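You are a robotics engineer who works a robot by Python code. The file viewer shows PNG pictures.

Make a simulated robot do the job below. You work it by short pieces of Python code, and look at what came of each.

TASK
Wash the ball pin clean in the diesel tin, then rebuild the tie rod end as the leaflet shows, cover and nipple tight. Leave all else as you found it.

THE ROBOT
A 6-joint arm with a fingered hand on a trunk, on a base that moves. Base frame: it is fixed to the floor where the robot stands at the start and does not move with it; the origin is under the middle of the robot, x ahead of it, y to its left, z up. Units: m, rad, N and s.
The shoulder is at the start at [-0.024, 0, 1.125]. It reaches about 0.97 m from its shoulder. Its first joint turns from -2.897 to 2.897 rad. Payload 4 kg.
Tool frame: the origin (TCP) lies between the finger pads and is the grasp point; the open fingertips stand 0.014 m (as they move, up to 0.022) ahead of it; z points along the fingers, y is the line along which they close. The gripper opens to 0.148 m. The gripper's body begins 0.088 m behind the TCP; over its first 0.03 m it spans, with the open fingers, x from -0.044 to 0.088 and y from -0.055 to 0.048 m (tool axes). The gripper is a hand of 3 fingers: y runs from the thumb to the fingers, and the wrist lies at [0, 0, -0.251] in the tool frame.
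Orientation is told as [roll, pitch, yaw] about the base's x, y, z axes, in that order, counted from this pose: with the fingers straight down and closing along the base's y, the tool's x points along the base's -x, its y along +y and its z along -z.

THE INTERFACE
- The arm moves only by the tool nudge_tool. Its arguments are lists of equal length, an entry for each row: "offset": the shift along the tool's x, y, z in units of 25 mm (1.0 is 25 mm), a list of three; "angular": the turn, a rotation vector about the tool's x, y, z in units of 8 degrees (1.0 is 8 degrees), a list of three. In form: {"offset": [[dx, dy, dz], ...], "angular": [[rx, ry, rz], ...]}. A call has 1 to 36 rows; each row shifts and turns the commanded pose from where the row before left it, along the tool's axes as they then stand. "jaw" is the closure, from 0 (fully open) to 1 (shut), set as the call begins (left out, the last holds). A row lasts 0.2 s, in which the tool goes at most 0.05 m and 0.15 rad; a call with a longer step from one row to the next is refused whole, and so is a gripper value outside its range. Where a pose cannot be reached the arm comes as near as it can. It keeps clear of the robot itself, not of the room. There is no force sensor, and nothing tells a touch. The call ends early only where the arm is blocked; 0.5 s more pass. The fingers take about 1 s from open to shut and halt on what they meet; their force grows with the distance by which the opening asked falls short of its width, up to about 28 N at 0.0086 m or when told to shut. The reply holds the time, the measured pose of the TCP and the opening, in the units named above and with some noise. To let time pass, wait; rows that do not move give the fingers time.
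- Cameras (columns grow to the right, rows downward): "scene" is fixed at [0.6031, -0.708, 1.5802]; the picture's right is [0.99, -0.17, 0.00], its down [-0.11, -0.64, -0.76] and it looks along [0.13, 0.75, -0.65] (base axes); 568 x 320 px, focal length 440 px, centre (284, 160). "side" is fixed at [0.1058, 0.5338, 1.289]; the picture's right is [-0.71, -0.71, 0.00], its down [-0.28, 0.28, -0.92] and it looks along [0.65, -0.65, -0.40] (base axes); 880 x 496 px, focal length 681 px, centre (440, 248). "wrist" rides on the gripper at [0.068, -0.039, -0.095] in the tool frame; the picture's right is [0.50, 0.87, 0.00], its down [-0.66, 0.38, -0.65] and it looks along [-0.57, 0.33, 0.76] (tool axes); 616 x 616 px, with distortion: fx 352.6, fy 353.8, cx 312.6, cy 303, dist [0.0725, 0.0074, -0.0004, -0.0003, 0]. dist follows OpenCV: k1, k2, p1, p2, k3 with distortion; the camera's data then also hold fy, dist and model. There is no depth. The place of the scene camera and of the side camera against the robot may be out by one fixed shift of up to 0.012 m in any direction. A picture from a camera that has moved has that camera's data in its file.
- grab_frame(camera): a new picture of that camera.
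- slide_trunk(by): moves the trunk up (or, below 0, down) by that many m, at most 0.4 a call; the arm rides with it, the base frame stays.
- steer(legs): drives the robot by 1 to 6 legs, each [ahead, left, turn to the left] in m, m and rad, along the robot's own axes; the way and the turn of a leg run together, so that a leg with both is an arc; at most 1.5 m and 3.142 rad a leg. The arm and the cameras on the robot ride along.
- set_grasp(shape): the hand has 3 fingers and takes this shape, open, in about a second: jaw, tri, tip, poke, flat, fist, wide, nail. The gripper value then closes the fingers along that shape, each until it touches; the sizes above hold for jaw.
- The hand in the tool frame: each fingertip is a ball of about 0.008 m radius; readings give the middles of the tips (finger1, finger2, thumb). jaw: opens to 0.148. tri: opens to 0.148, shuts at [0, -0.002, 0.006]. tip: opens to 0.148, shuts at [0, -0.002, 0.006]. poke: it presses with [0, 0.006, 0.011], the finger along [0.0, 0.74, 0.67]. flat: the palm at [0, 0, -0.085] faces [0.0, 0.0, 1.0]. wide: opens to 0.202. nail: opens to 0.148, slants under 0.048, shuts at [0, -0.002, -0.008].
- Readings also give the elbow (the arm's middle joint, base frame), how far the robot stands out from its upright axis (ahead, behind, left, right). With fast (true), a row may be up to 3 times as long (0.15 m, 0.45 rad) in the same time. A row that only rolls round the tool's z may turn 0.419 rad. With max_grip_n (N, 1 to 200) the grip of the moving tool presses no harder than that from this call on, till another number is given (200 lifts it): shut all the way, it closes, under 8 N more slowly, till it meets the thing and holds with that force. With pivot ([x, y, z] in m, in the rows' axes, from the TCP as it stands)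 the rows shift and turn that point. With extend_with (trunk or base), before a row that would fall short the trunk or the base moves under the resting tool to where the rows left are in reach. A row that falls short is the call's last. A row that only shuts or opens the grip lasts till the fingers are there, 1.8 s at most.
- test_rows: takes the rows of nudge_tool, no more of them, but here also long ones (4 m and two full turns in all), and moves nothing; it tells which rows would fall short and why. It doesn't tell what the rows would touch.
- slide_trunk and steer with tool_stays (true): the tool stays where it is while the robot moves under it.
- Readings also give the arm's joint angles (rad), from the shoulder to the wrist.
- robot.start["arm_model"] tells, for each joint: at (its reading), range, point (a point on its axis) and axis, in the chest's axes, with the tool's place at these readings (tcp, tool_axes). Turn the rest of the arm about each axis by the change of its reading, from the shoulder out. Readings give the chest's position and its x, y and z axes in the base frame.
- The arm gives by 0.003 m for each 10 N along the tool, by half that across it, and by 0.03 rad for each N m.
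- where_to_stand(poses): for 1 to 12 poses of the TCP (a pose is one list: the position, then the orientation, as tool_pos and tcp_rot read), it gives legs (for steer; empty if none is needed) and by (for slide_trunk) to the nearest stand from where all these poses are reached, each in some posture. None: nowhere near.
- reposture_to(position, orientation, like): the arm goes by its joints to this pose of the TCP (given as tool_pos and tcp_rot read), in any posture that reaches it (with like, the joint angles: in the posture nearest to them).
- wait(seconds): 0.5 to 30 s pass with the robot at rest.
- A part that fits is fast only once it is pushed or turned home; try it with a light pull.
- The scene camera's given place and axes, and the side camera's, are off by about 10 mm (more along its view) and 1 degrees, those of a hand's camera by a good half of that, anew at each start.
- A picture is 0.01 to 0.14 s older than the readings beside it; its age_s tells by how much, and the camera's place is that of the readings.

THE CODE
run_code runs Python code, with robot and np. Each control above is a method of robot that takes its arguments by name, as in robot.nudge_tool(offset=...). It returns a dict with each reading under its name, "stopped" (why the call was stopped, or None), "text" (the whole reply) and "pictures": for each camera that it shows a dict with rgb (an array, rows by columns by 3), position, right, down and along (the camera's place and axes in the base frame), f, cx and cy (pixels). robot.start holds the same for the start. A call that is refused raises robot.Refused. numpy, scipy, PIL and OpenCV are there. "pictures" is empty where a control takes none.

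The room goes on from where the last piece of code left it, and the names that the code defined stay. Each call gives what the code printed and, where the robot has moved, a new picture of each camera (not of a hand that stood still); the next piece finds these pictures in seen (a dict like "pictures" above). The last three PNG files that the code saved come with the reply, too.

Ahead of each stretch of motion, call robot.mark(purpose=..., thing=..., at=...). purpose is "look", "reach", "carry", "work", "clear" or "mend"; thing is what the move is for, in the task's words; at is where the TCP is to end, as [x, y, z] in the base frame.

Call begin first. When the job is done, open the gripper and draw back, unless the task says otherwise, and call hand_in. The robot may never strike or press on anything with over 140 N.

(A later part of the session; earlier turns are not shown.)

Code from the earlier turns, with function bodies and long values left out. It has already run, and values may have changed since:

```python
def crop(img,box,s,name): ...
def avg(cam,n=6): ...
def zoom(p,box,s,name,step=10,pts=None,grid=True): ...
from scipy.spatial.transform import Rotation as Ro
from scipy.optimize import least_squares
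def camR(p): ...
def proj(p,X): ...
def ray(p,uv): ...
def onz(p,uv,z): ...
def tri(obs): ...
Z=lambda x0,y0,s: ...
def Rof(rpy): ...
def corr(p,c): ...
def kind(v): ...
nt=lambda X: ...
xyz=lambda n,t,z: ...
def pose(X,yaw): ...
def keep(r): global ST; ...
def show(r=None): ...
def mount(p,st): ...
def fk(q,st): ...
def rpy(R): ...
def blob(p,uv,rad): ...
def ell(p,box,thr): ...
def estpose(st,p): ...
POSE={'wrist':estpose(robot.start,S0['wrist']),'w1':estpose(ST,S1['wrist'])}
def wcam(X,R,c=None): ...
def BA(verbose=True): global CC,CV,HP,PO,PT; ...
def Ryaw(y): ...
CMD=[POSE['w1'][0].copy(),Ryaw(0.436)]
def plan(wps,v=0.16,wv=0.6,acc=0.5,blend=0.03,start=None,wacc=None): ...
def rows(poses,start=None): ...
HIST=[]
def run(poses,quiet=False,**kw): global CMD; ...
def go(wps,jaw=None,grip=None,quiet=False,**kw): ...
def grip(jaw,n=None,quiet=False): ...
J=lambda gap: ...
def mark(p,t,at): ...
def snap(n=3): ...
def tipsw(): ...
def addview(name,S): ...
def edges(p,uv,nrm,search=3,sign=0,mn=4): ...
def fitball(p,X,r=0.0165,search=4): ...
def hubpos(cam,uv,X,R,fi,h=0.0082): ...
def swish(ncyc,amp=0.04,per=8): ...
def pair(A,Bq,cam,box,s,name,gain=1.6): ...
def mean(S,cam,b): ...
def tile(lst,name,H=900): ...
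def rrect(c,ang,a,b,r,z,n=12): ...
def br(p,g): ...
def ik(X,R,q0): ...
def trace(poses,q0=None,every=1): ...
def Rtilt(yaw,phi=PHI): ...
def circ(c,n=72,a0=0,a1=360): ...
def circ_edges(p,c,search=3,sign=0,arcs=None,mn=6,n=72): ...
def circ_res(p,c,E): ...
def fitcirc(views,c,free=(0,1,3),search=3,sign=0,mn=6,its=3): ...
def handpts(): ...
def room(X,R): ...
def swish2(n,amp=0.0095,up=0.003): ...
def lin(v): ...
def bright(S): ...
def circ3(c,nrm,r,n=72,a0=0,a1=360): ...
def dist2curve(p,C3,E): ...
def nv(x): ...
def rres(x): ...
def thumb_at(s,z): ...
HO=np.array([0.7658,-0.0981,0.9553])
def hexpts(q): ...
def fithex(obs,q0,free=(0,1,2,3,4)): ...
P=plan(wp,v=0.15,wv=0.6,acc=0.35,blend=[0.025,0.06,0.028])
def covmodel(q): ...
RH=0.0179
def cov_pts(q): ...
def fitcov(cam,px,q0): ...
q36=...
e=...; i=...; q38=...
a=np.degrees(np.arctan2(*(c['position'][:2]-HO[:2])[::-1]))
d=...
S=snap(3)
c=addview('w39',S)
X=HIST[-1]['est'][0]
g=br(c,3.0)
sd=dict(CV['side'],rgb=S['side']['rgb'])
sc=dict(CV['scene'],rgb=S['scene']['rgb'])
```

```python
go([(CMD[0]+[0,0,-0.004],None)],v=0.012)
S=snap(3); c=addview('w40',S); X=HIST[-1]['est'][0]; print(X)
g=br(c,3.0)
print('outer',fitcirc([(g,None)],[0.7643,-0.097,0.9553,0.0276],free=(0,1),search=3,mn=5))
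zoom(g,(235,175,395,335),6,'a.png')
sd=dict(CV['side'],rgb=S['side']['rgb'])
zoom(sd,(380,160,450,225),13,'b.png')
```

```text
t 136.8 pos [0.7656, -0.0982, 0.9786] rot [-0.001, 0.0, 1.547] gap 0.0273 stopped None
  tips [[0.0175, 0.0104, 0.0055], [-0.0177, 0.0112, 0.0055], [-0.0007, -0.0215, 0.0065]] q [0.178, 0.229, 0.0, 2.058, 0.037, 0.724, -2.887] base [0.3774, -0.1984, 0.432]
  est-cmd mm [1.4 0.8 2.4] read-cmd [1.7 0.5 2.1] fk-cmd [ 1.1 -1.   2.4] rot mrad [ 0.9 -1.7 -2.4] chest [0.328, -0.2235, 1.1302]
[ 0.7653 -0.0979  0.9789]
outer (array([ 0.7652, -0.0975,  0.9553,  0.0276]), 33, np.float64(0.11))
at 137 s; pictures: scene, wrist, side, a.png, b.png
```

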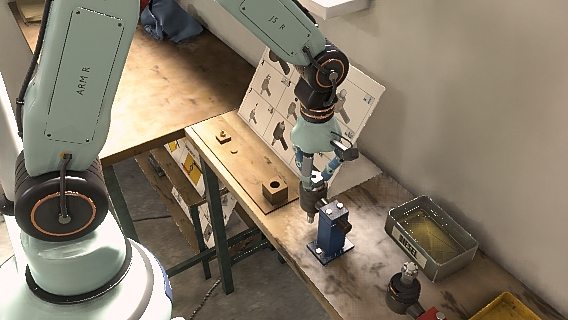

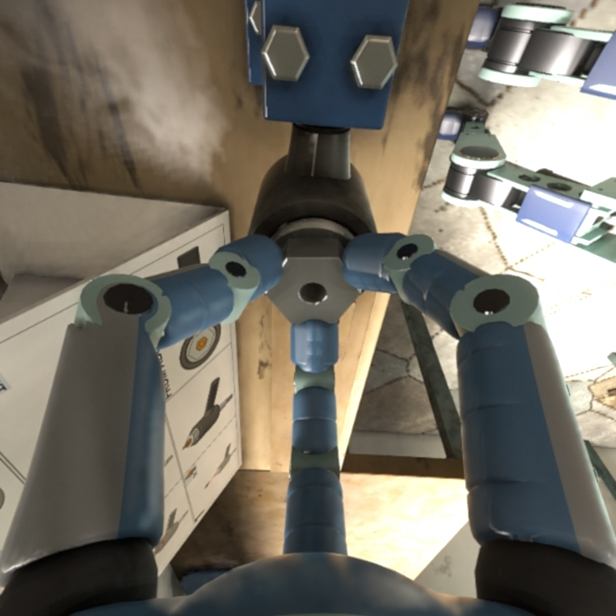

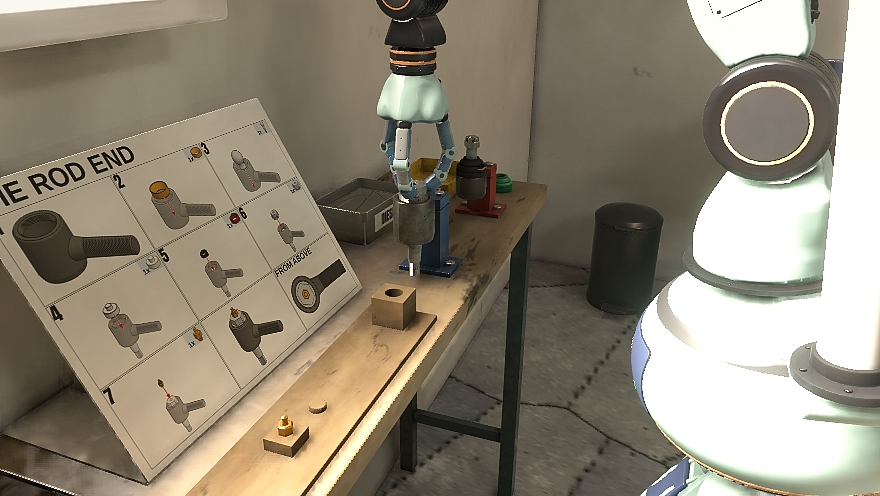

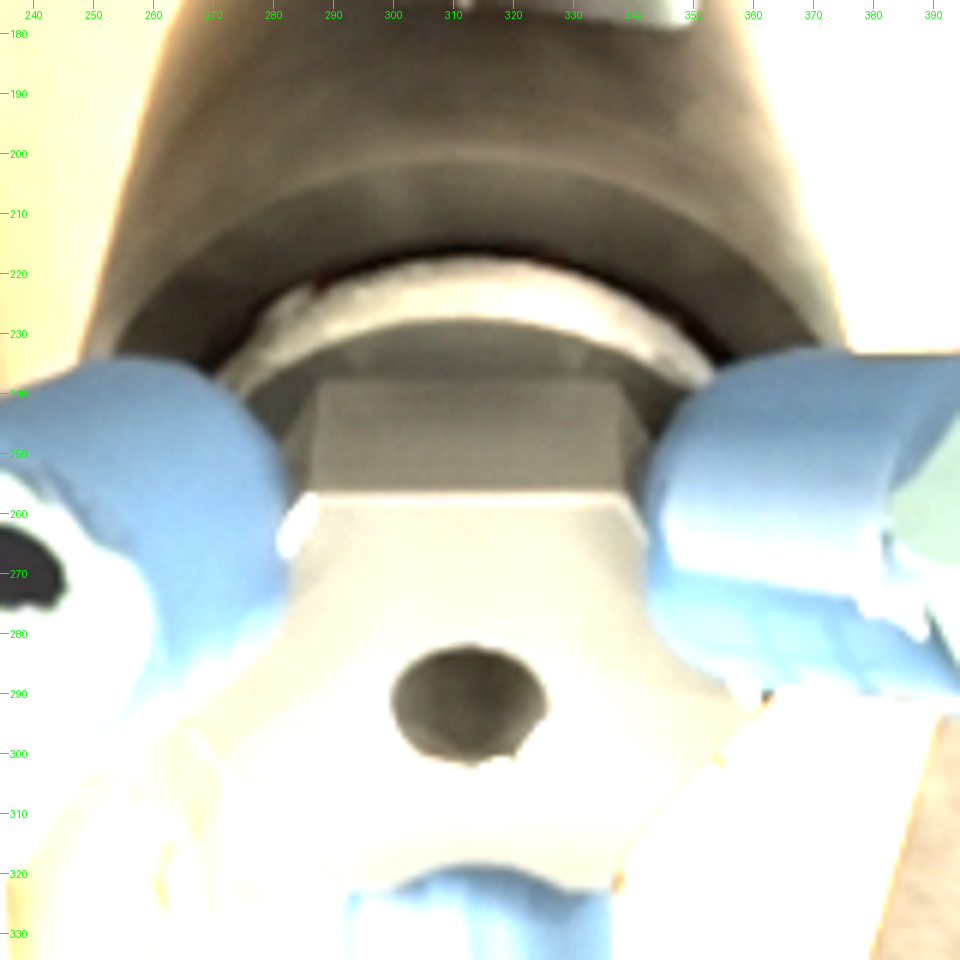

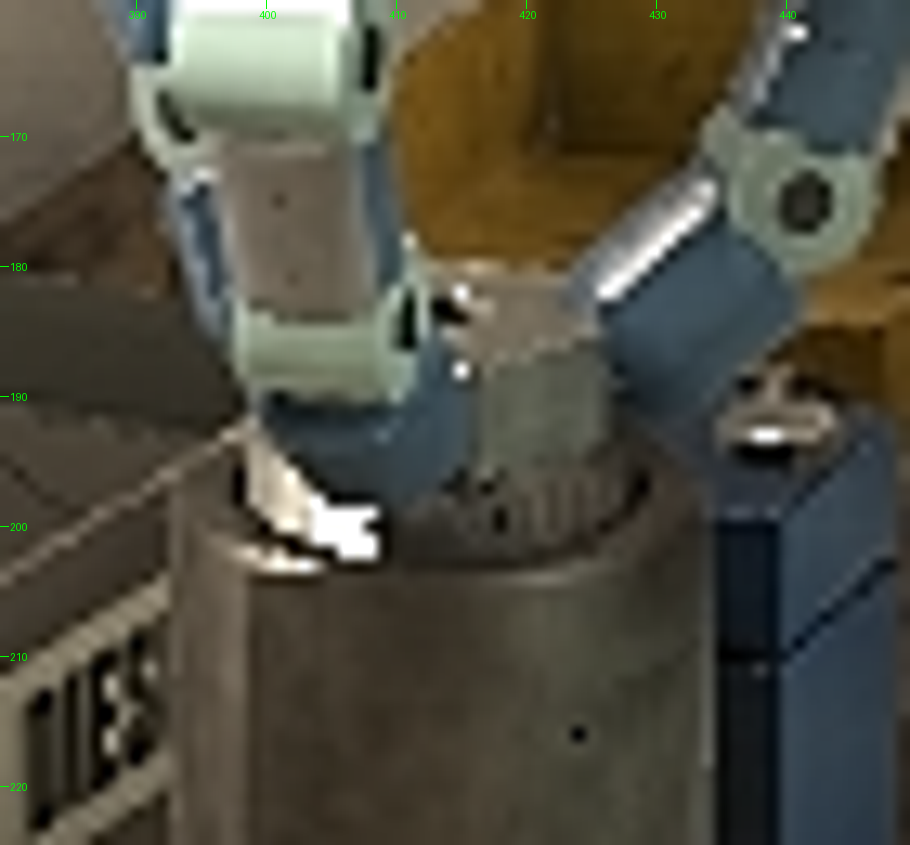

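```python
def screw(y0,y1,z0,z1,C,e0,yref,step=0.14,ramp=2):
    n=max(2,int(np.ceil(abs(y1-y0)/step))+ramp)
    w=np.ones(n)
    for k in range(ramp): w[k]=min(w[k],(k+1)/(ramp+1)); w[-1-k]=min(w[-1-k],(k+1)/(ramp+1))
    u=np.cumsum(w)/w.sum(); out=[]
    for s in u:
        y=y0+(y1-y0)*s; a=y-yref; e=np.array([[np.cos(a),-np.sin(a)],[np.sin(a),np.cos(a)]])@e0
        out.append((np.r_[C-e,z0+(z1-z0)*s],Ryaw(y)))
    return out
E0=np.array([0.0006,-0.001]); CC=CMD[0][:2]+E0; print(CC)
mark('work','cover',[HO[0],HO[1],0.974])
run(screw(1.55,-1.3,CMD[0][2],CMD[0][2]-0.0015,CC,E0,1.55),max_grip_n=20); YW=-1.3
S=snap(3); c=addview('w41',S); X=HIST[-1]['est'][0]; print(X)
zoom(br(c,1.5),(235,175,395,335),6,'a.png')
sd=dict(CV['side'],rgb=S['side']['rgb'])
zoom(sd,(380,160,450,225),13,'b.png')
```

```text
[ 0.7645 -0.0997]
t 141.8 pos [0.7664, -0.0987, 0.9774] rot [-0.001, -0.002, -1.3] gap 0.0276 stopped None
  tips [[0.0175, 0.0104, 0.0055], [-0.0185, 0.0097, 0.0049], [-0.0007, -0.0215, 0.0065]] q [0.176, 0.234, 0.0, 2.053, 0.033, 0.728, -0.033] base [0.3775, -0.1984, 0.432]
  est-cmd mm [1.2 2.  2.5] read-cmd [1.  1.8 2.4] fk-cmd [0.1 1.2 3. ] rot mrad [-1.4  2.2 -0.7] chest [0.3279, -0.2234, 1.1301]
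Traceback (most recent call last):
  File "code86", line 13, in <module>
    S=snap(3); c=addview('w41',S); X=HIST[-1]['est'][0]; print(X)
                 ~~~~~~~^^^^^^^^^
  File "code17", line 3, in addview
    VIEW[name]=S['wrist']; POSE[name]=HIST[-1]['est']; CV[name]=wcam(*POSE[name]); CV[name]['rgb']=S['wrist']['rgb']; return CV[name]
                                                                ~~~~^^^^^^^^^^^^^
  File "code14", line 13, in wcam
    return corr(q,CC[12:] if c is None else c)
  File "code6", line 5, in corr
    q['position']=p['position']+R@c[:3]
                                ~^~~~~~
ValueError: matmul: Input operand 1 has a mismatch in its core dimension 0, with gufunc signature (n?,k),(k,m?)->(n?,m?) (size 0 is different from 3)
at 142 s; pictures: scene, wrist, side
```

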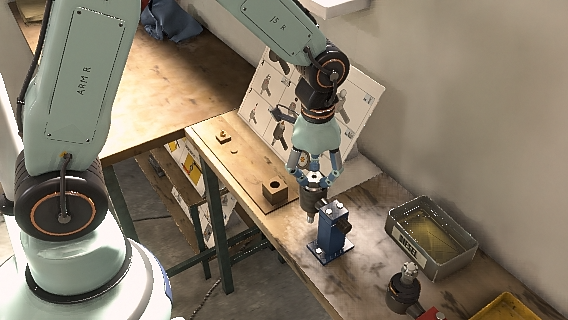

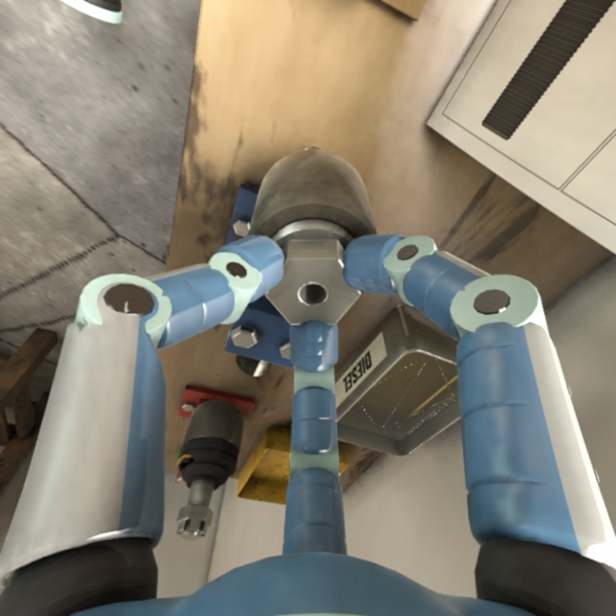

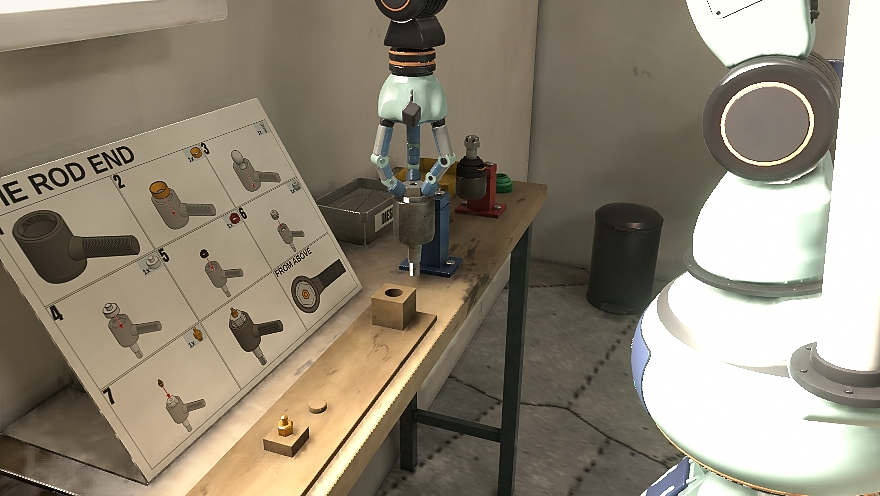

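```python
AX=CC.copy()
```

```text
at 142 s; pictures: none, as the robot has not moved
```

```python
q=wcam(*POSE['w40'],c=np.zeros(6)); R0=camR(q); R1=camR(CV['w40'])
cw=np.r_[np.linalg.solve(R0,CV['w40']['position']-q['position']),Ro.from_matrix(np.linalg.solve(R0,R1)).as_rotvec()]
CC=np.r_[np.zeros(12),cw]; print(cw)
print(np.abs(proj(wcam(*POSE['w33']),circ([*HO,0.02],8))-proj(CV['w33'],circ([*HO,0.02],8))).max())
c=addview('w41',S); X=HIST[-1]['est'][0]; print(X)
zoom(br(c,1.5),(235,175,395,335),6,'a.png')
sd=dict(CV['side'],rgb=S['side']['rgb'])
zoom(br(sd,1.4),(380,160,450,225),13,'b.png')
```

```text
[-0.0005 -0.0013 -0.0083 -0.0011  0.0018  0.0014]
2.8421709430404007e-13
[ 0.7665 -0.0984  0.9775]
at 142 s; pictures: a.png, b.png
```

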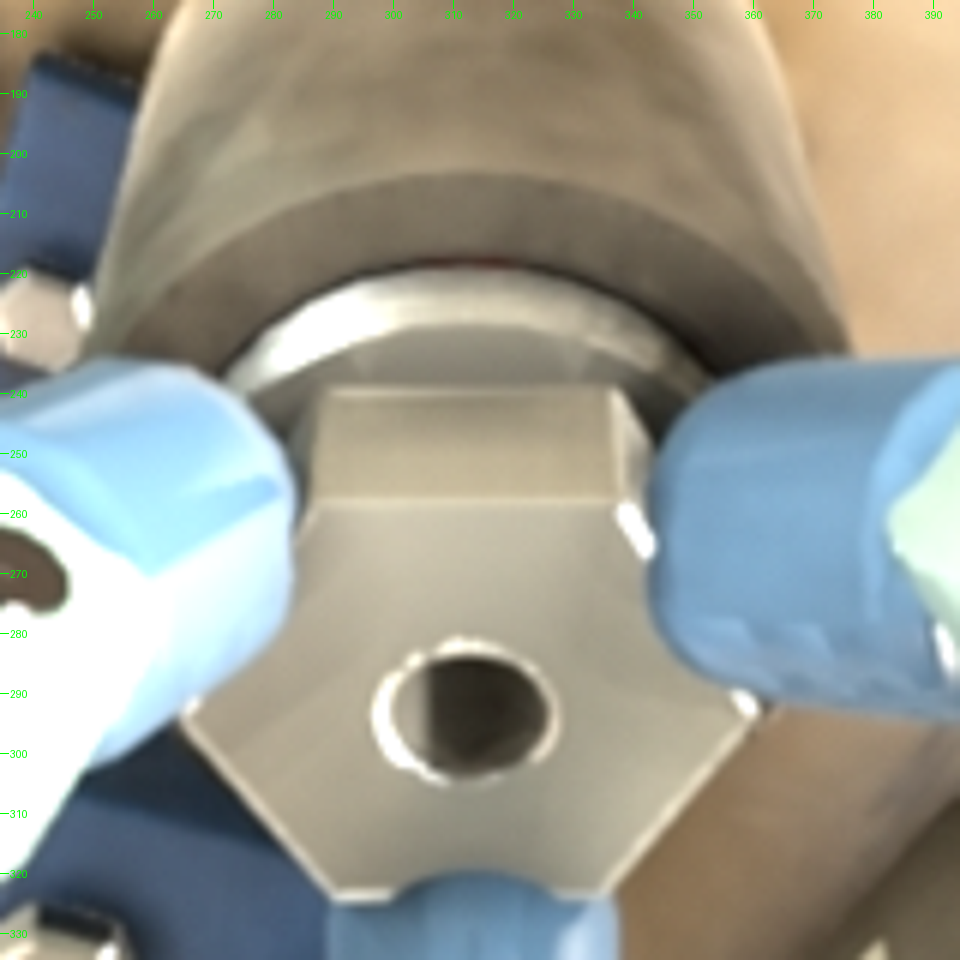

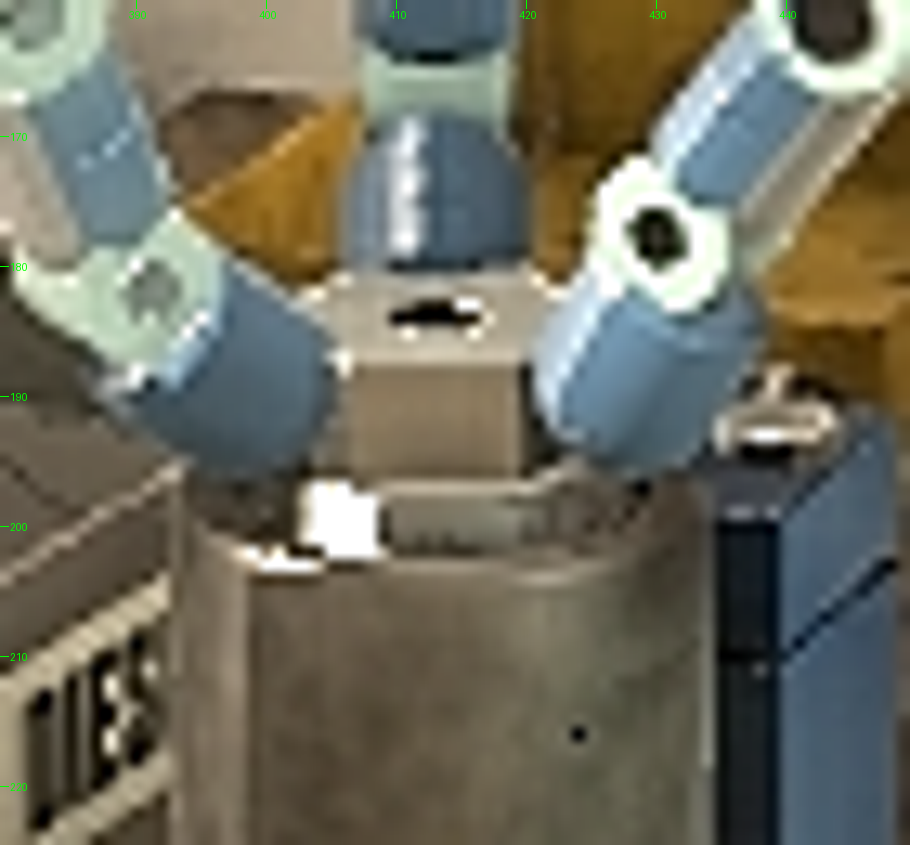

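```python
SS={'w41':S}
run(screw(-1.3,-4.25,CMD[0][2],CMD[0][2]-0.0007,AX,E0,1.55),max_grip_n=22); YW=-4.25
S=snap(3); c=addview('w42',S); SS['w42']=S; X=HIST[-1]['est'][0]; print(X)
zoom(br(c,1.5),(235,175,395,335),6,'a.png')
sd=dict(CV['side'],rgb=S['side']['rgb'])
zoom(br(sd,1.4),(380,160,450,225),13,'b.png')
pair(SS['w41'],S,'scene',(290,160,340,205),14,'c.png',1.3)
```

```text
Traceback (most recent call last):
  File "code89", line 2, in <module>
    run(screw(-1.3,-4.25,CMD[0][2],CMD[0][2]-0.0007,AX,E0,1.55),max_grip_n=22); YW=-4.25
    ~~~^^^^^^^^^^^^^^^^^^^^^^^^^^^^^^^^^^^^^^^^^^^^^^^^^^^^^^^^^^^^^^^^^^^^^^^
  File "code15", line 34, in run
    r=keep(robot.nudge_tool(offset=o,angular=a,**kw)); CMD=[ch[-1][0].copy(),ch[-1][1].copy()]
           ~~~~~~~~~~~~~~~~^^^^^^^^^^^^^^^^^^^^^^^^^
Refused: row 1 steps farther than a row can; nothing moved
at 142 s; pictures: scene, wrist, side
```

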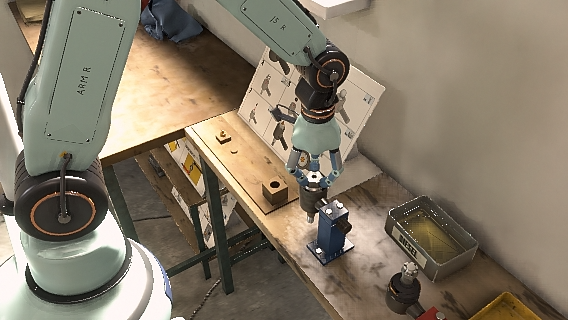

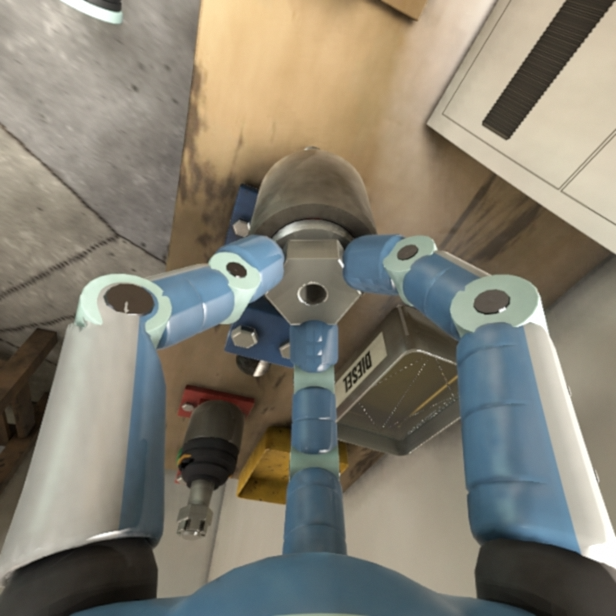

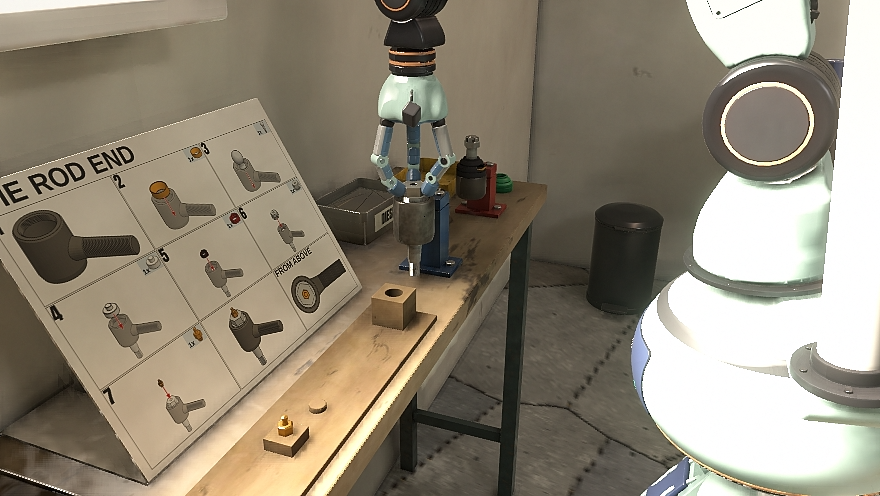

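```python
import types
print(AX,E0,CMD)
used=set()
for k,f in list(globals().items()):
    if isinstance(f,types.FunctionType) and f.__code__.co_filename.startswith('code'):
        def names(co):
            s=set(co.co_names)
            for x in co.co_consts:
                if isinstance(x,types.CodeType): s|=names(x)
            return s
        for n in names(f.__code__):
            if n in globals() and not isinstance(globals()[n],(types.FunctionType,types.ModuleType,type)): used.add((n,k))
from collections import defaultdict
dd=defaultdict(list)
for n,k in used: dd[n].append(k)
print(dict(dd))
```

```text
[ 0.7645 -0.0997] [ 0.0006 -0.001 ] [array([ 0.7654, -0.1005,  0.975 ]), array([[-0.2675,  0.9636,  0.    ],
       [ 0.9636,  0.2675,  0.    ],
       [ 0.    ,  0.    , -1.    ]])]
{'S0': ['wcam'], 'T': ['xyz', 'run', 'camR', 'ik', 'mount', 'room', 'estpose', 'nt', 'wcam', 'fk', 'f', 'tipsw', 'cov_pts', 'BA', 'rows', 'plan', 'corr'], 'CMD': ['plan', 'run', 'swish', 'rows', 'f', 'grip'], 'CV': ['BA', 'addview'], 'HIST': ['addview', 'run', 'tipsw'], 'r_': ['circ_edges', 'screw', 'plan', 'ray', 'BA', 'rrect', 'ik', 'rres'], 'D1': ['swish2'], 'POSE': ['addview', 'BA'], 'UP': ['xyz', 'rrect', 'circ_edges', 'fitball', 'swish2', 'thumb_at'], 'ST': ['show', 'trace', 'tipsw', 'keep', 'ik'], 'hubs': ['handpts'], 'robot': ['run', 'avg', 'mark'], 'CC': ['wcam', 'BA'], 'N': ['xyz', 'nt'], 'x': ['fithex', 'fitcov', 'BA', 'ik', 'fitcirc', 'fitball'], 'HP': ['BA'], 'MR': ['estpose', 'wcam'], 'LA': ['swish', 'room', 'swish2'], 'MP': ['estpose', 'wcam'], 'FAZ': ['handpts', 'BA', 'hubpos'], 'inner': ['rres'], 'HPTS': ['room'], 'SA': ['room'], 'VIEW': ['BA', 'addview'], 'TC2': ['room'], 'W': ['rres'], 'PPTS': ['room'], 'R0': ['Rof', 'rpy'], 'OFF': ['thumb_at'], 'OB': ['BA'], 'RH':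 ['cov_pts'], 'LOG': ['keep', 'run'], 'D0': ['swish'], 'tho': ['thumb_at'], 'LEVEL': ['BA'], 'PO': ['BA'], 'sh': ['thumb_at'], 'PT': ['BA'], 'HO': ['thumb_at'], 'hole': ['rres'], 'AM': ['fk'], 'HUB': ['BA'], 'RW2': ['swish2']}
at 142 s; pictures: none, as the robot has not moved
```

```python
R0=np.diag([-1.,1.,-1.])
assert np.abs(Ryaw(-1.3)-CMD[1]).max()<1e-6
run(screw(-1.3,-4.25,CMD[0][2],CMD[0][2]-0.0007,AX,E0,1.55),max_grip_n=22); YW=-4.25
S=snap(3); c=addview('w42',S); SS['w42']=S; X=HIST[-1]['est'][0]; print(X)
zoom(br(c,1.5),(235,175,395,335),6,'a.png')
sd=dict(CV['side'],rgb=S['side']['rgb'])
zoom(br(sd,1.4),(380,160,450,225),13,'b.png')
pair(SS['w41'],S,'scene',(290,160,340,205),14,'c.png',1.3)
```

```text
t 146.8 pos [0.7663, -0.0983, 0.9765] rot [-0.006, -0.004, 2.038] gap 0.0277 stopped None
  tips [[0.0175, 0.0104, 0.0055], [-0.0185, 0.0097, 0.0049], [-0.0006, -0.0219, 0.0059]] q [0.18, 0.23, 0.0, 2.061, 0.042, 0.716, 2.901] base [0.3775, -0.1984, 0.432]
  est-cmd mm [2.2 1.  2.7] read-cmd [2.8 0.8 2.2] fk-cmd [ 2.  -0.7  3.3] rot mrad [ 5.8 -3.7  4.3] chest [0.3281, -0.2235, 1.1301]
[ 0.7657 -0.0981  0.977 ]
at 147 s; pictures: scene, wrist, side, a.png, b.png, c.png
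```

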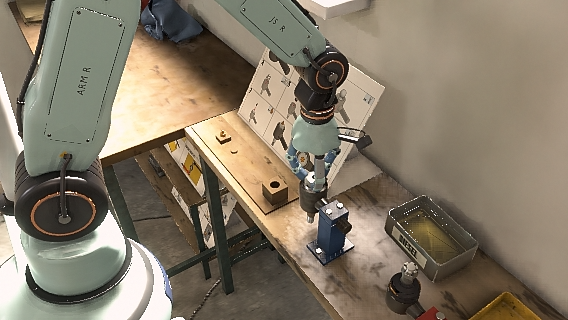

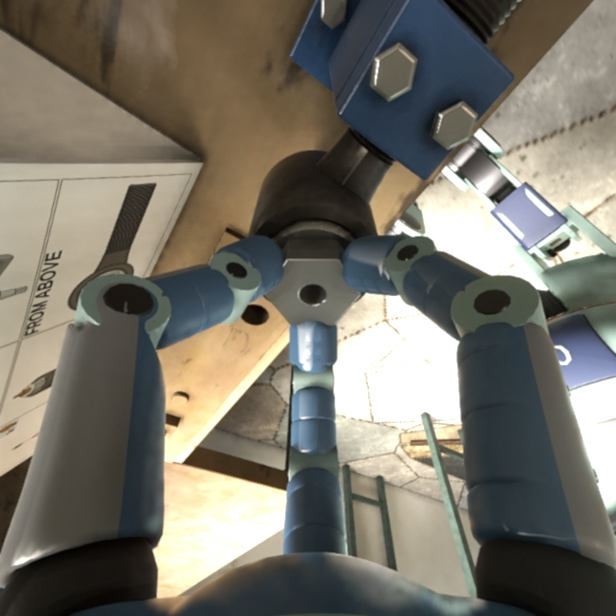

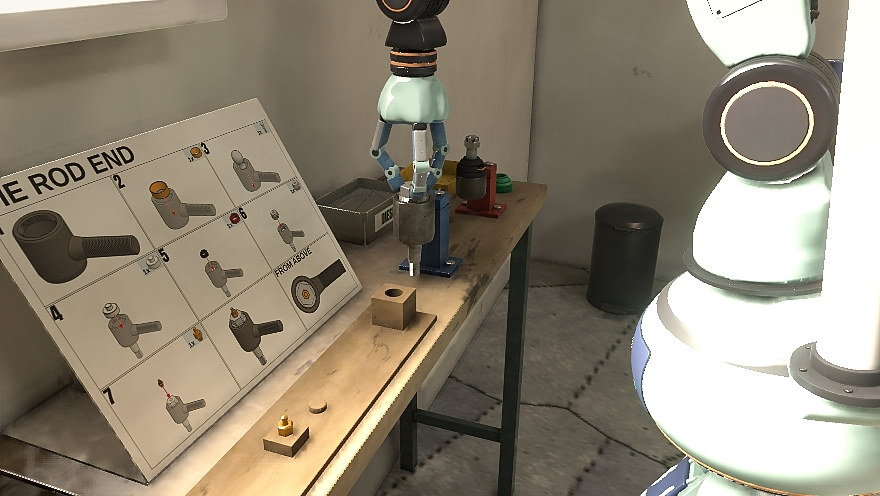

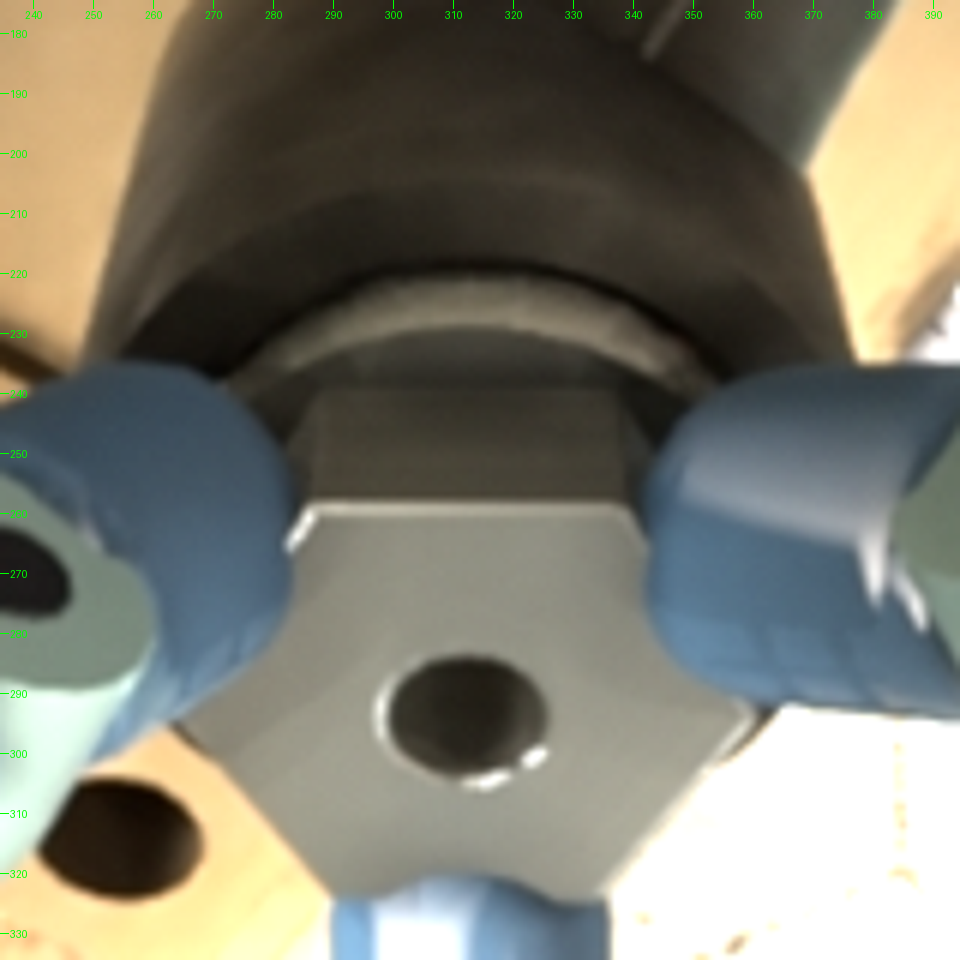

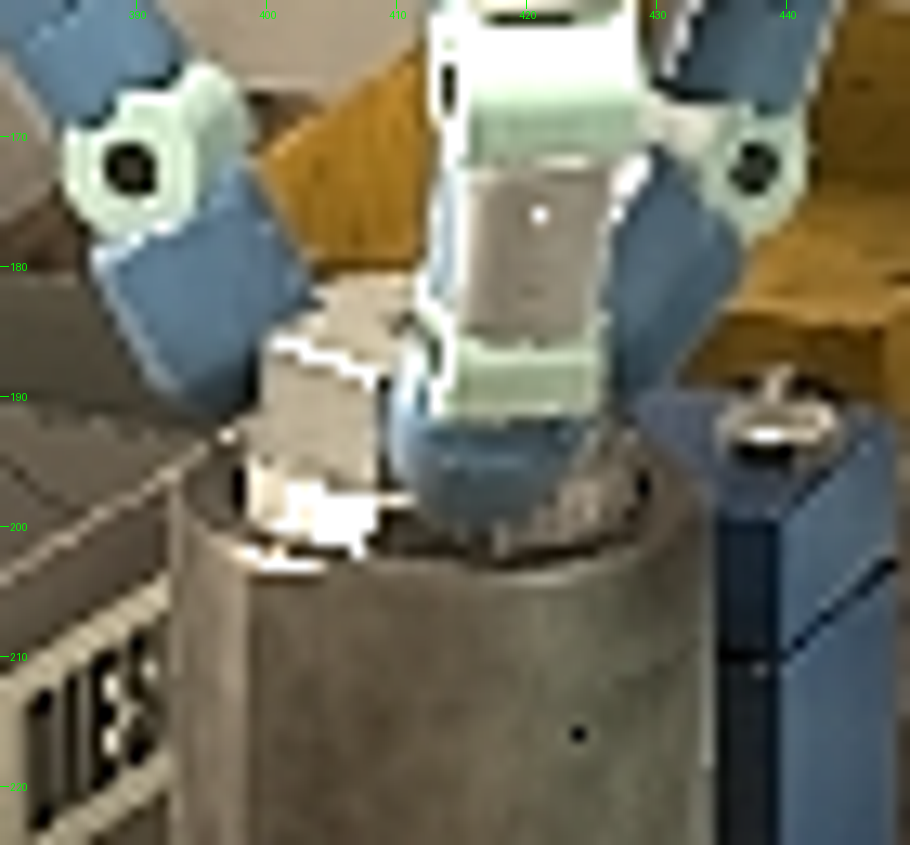

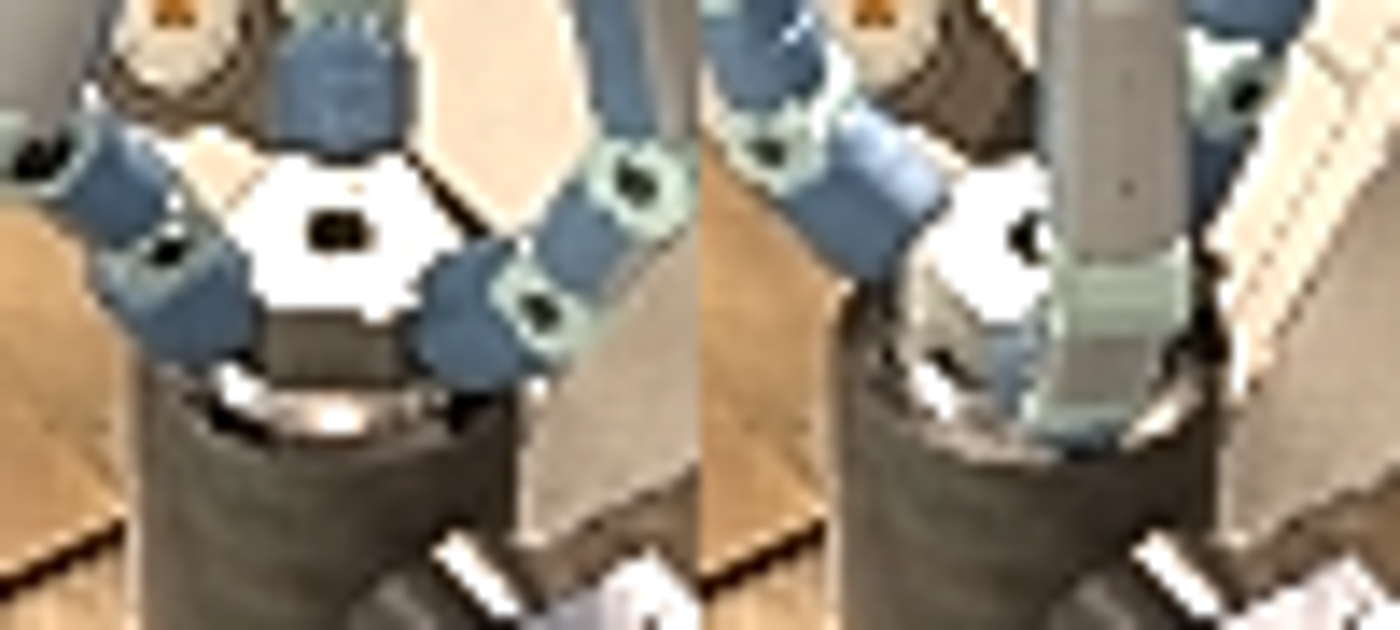

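```python
def roll(y0,y1,step=0.38,ramp=2,X=None):
    X=CMD[0].copy() if X is None else X
    n=max(1,int(np.ceil(abs(y1-y0)/step))+ramp); w=np.ones(n)
    for k in range(min(ramp,n)): w[k]=min(w[k],(k+1)/(ramp+1)); w[-1-k]=min(w[-1-k],(k+1)/(ramp+1))
    return [(X.copy(),Ryaw(y0+(y1-y0)*s)) for s in np.cumsum(w)/w.sum()]
mark('work','cover',[HO[0],HO[1],0.9765])
Xn=np.array([0.7646,-0.0994,0.9757]); Y1=YW+np.radians(300)
Pz=[(np.r_[CMD[0][:2],Xn[2]],CMD[1]),(np.r_[CMD[0][:2],Xn[2]],CMD[1]),(Xn,CMD[1])]
run(Pz+roll(YW,Y1,X=Xn),jaw=J(0.05)); YW=Y1
S=snap(3); c=addview('w43',S); SS['w43']=S; X=HIST[-1]['est'][0]; print(X)
zoom(br(c,1.5),(235,175,395,335),6,'a.png')
sd=dict(CV['side'],rgb=S['side']['rgb'])
zoom(br(sd,1.4),(380,160,450,225),13,'b.png')
```

```text
t 151.0 pos [0.7653, -0.0995, 0.9761] rot [-0.003, -0.002, 0.985] gap 0.0504 stopped None
  tips [[0.0289, 0.0168, 0.006], [-0.0278, 0.0164, 0.0066], [0.0003, -0.0329, 0.007]] q [0.178, 0.229, 0.0, 2.063, 0.033, 0.714, -2.321] base [0.3774, -0.1984, 0.432]
  est-cmd mm [0.5 0.2 0.6] read-cmd [ 0.7 -0.1  0.4] fk-cmd [ 0.6 -0.9  1.8] rot mrad [-0.5 -4.1 -1.7] chest [0.328, -0.2233, 1.1301]
[ 0.7651 -0.0992  0.9763]
at 151 s; pictures: scene, wrist, side, a.png, b.png
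```

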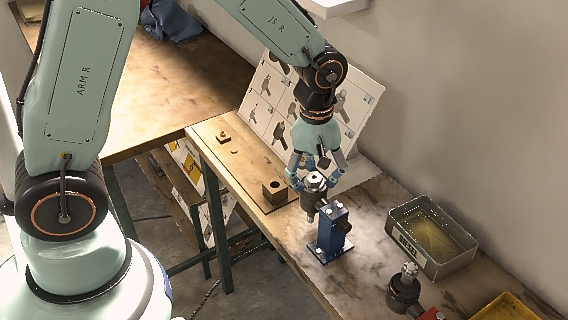

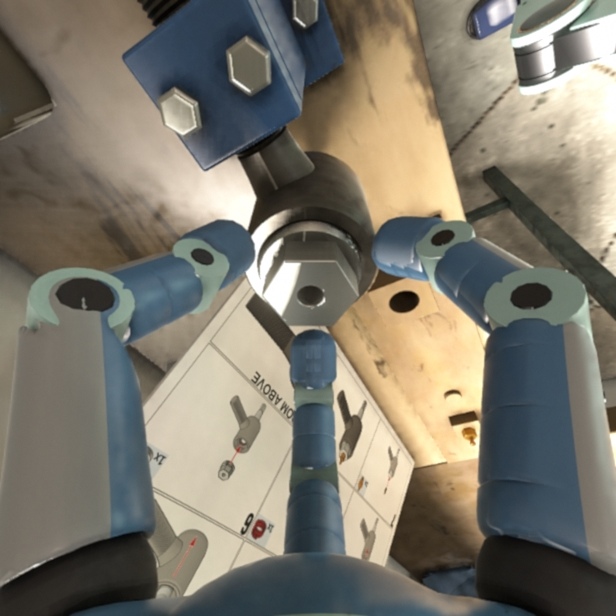

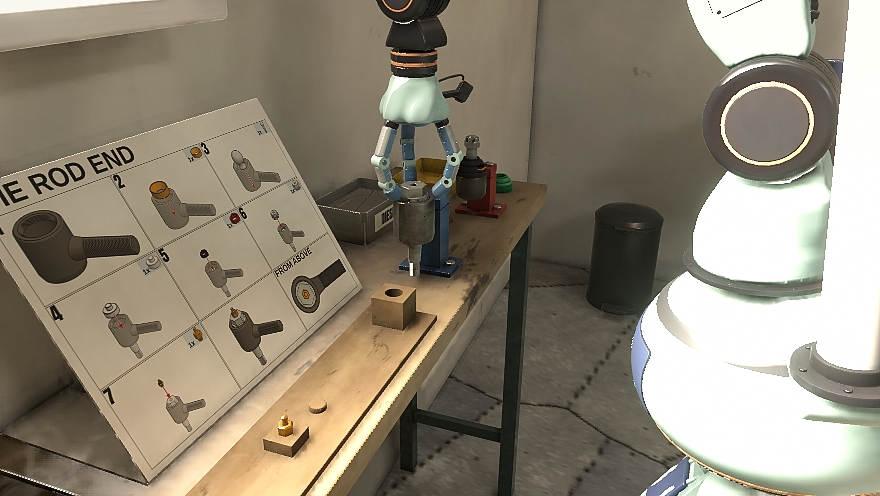

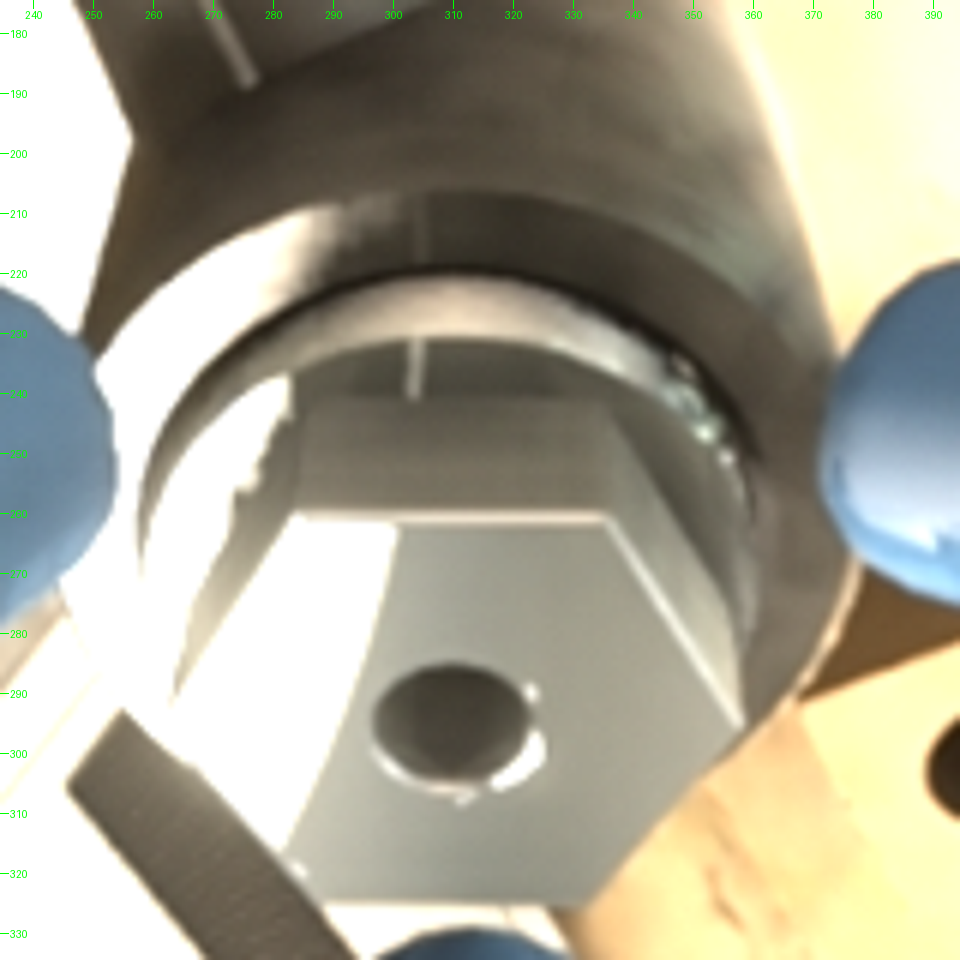

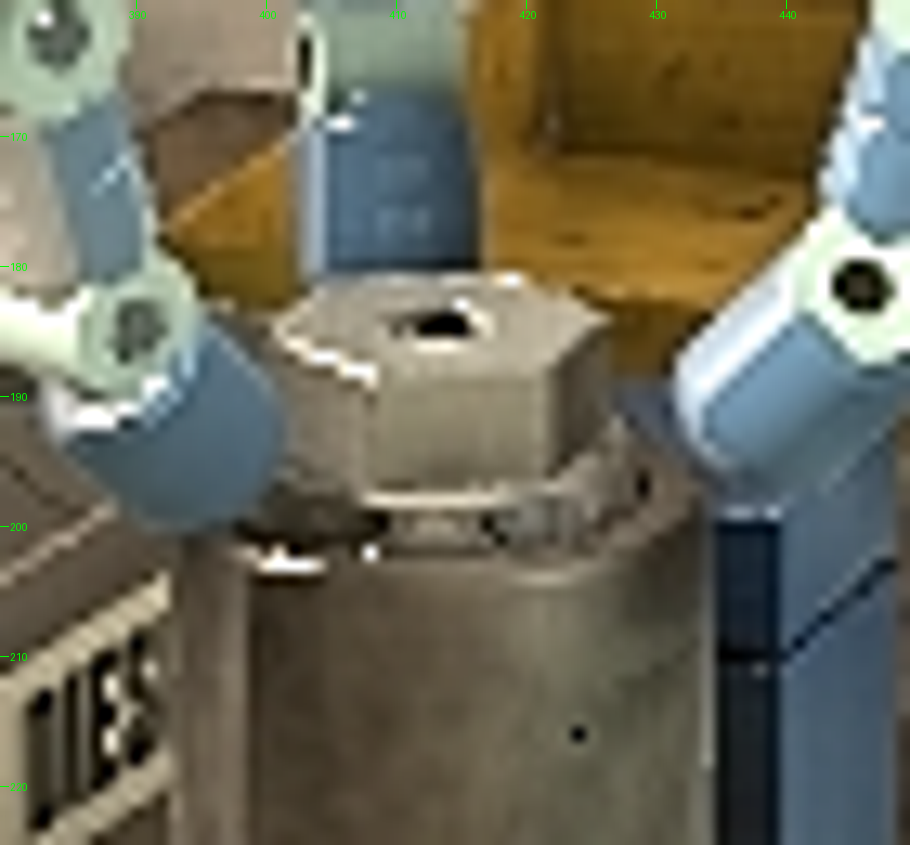

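```python
Xn=CMD[0]+[0.0009,0.0007,-0.0002]
run([(Xn,CMD[1])]*5+roll(YW,YW-1.6,step=0.2,X=Xn),jaw=1,max_grip_n=26); YW-=1.6
S=snap(3); c=addview('w44',S); SS['w44']=S; X=HIST[-1]['est'][0]; print(X)
zoom(br(c,1.3),(235,175,395,335),6,'a.png')
sd=dict(CV['side'],rgb=S['side']['rgb'])
zoom(br(sd,1.4),(380,160,450,225),13,'b.png')
```

```text
t 154.3 pos [0.7654, -0.0991, 0.9766] rot [0.004, 0.004, -0.621] gap 0.0266 stopped None
  tips [[0.0193, 0.0109, 0.006], [-0.0177, 0.0098, 0.0054], [0.0003, -0.0211, 0.0057]] q [0.18, 0.236, 0.0, 2.056, 0.044, 0.719, -0.726] base [0.3774, -0.1984, 0.432]
  est-cmd mm [-0.  -1.1  1.1] read-cmd [-0.1 -0.4  1.1] fk-cmd [ 0.6 -0.8  0.9] rot mrad [ 5.3  1.7 -7.4] chest [0.328, -0.2237, 1.1301]
[ 0.7655 -0.0998  0.9766]
at 154 s; pictures: scene, wrist, side, a.png, b.png
```

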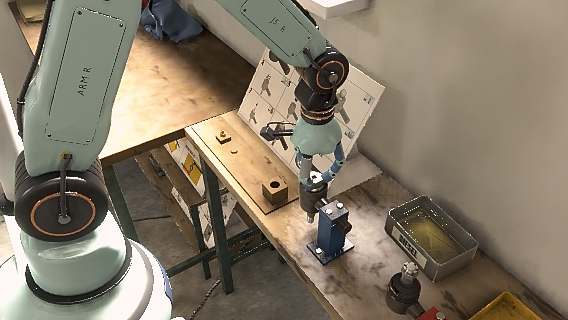

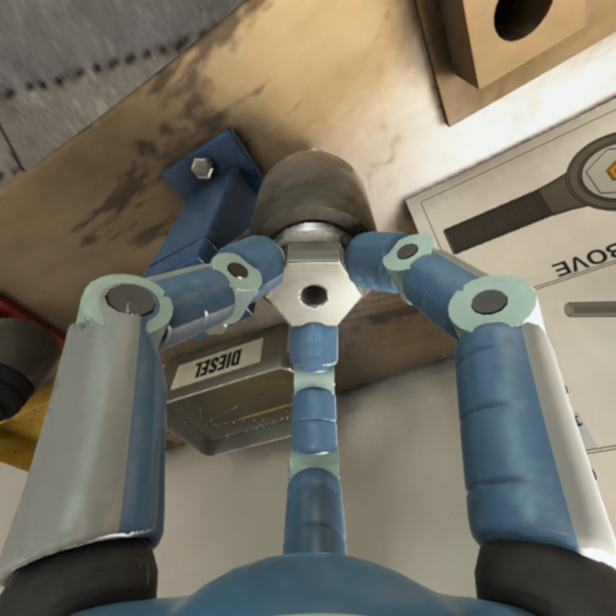

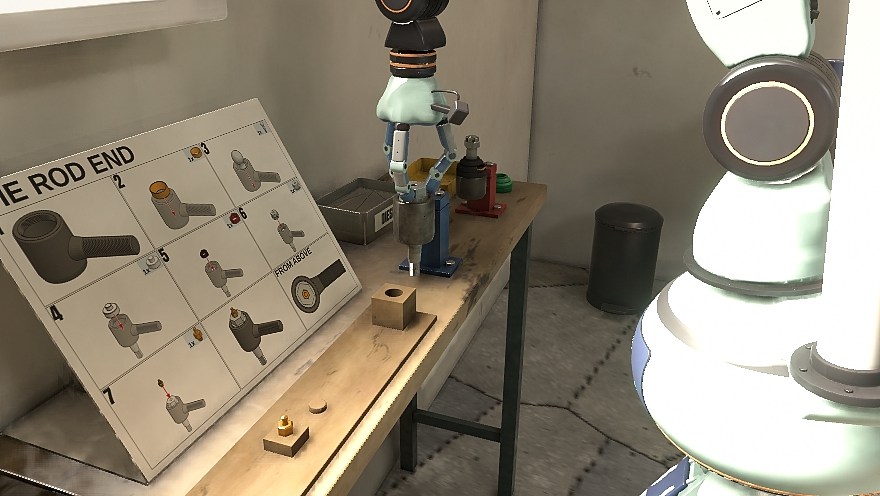

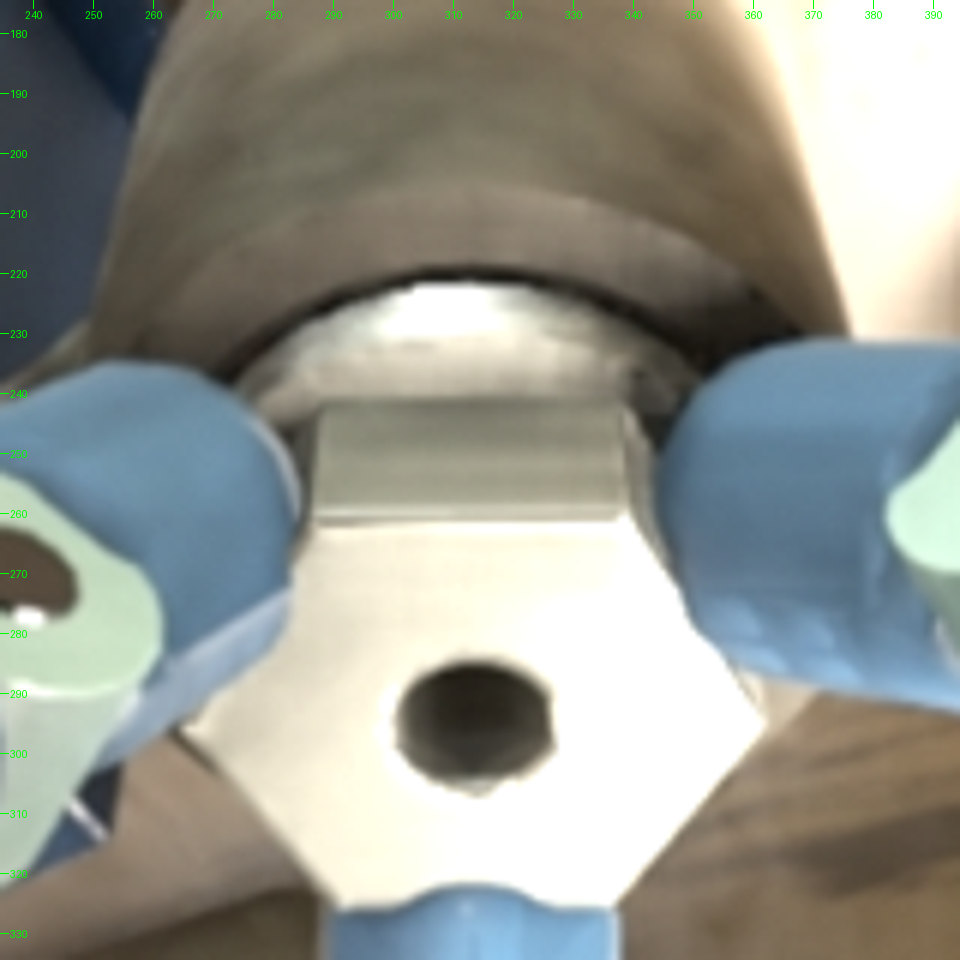

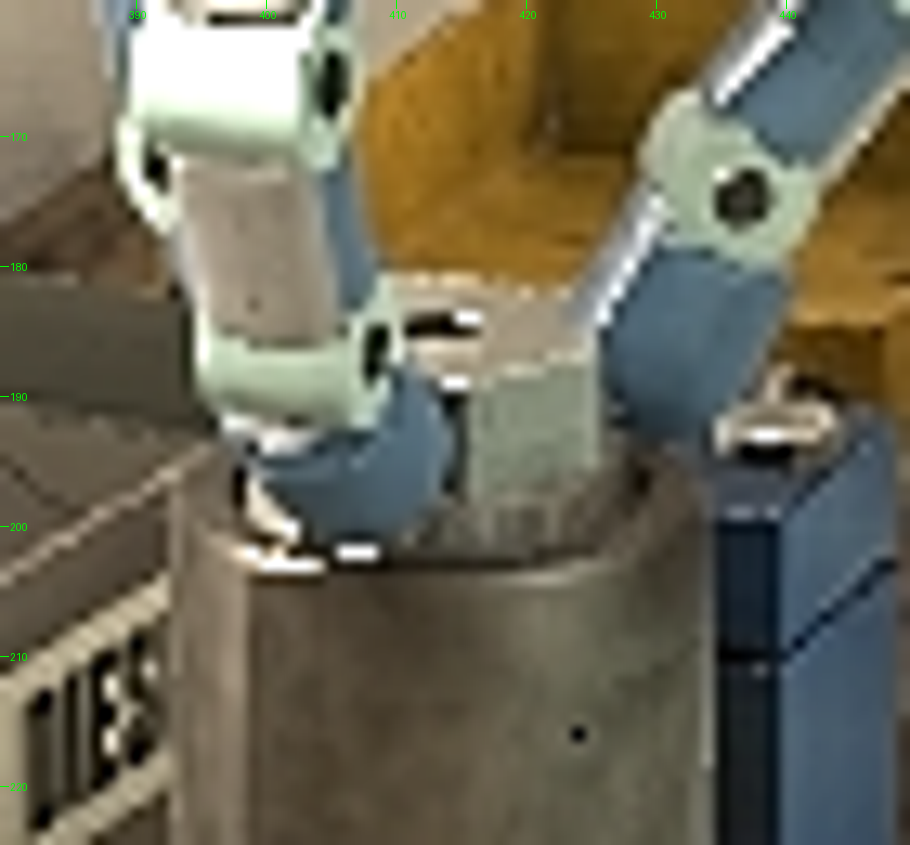

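```python
def holev(S):
    im=S['side']['rgb'].astype(float).mean(2)[179:191,410:415]
    p=im.mean(1); w=np.clip(np.median(p[1:9])-p,0,None); k=np.argmin(p); lo,hi=max(0,k-2),k+3
    return 179+(w[lo:hi]*np.arange(len(p))[lo:hi]).sum()/w[lo:hi].sum()
for k in SS: print(k,round(holev(SS[k]),2))
Xn=CMD[0]+[0,0,-0.0006]
run([(Xn,CMD[1])]+roll(YW,YW-1.85,step=0.22,X=Xn)); YW-=1.85
S=snap(3); c=addview('w45',S); SS['w45']=S; X=HIST[-1]['est'][0]; print(X,holev(S))
zoom(br(c,1.3),(235,175,395,335),6,'a.png')
sd=dict(CV['side'],rgb=S['side']['rgb'])
zoom(br(sd,1.4),(380,160,450,225),13,'b.png')
```

```text
w41 183.63
w42 179.51
w43 179.59
w44 184.58
t 157.1 pos [0.7654, -0.099, 0.9763] rot [-0.001, 0.001, -2.473] gap 0.0265 stopped None
  tips [[0.0193, 0.0109, 0.006], [-0.0184, 0.0115, 0.0051], [-0.0001, -0.0202, 0.0057]] q [0.178, 0.237, 0.0, 2.058, 0.038, 0.716, 1.129] base [0.3774, -0.1984, 0.432]
  est-cmd mm [-0.2 -0.6  1.1] read-cmd [-0.1 -0.3  1.4] fk-cmd [-0.  -0.9  0.6] rot mrad [ 2.2  0.1 -8.4] chest [0.3277, -0.2236, 1.1301]
[ 0.7653 -0.0993  0.976 ] 188.49182389937107
at 157 s; pictures: scene, wrist, side, a.png, b.png
```

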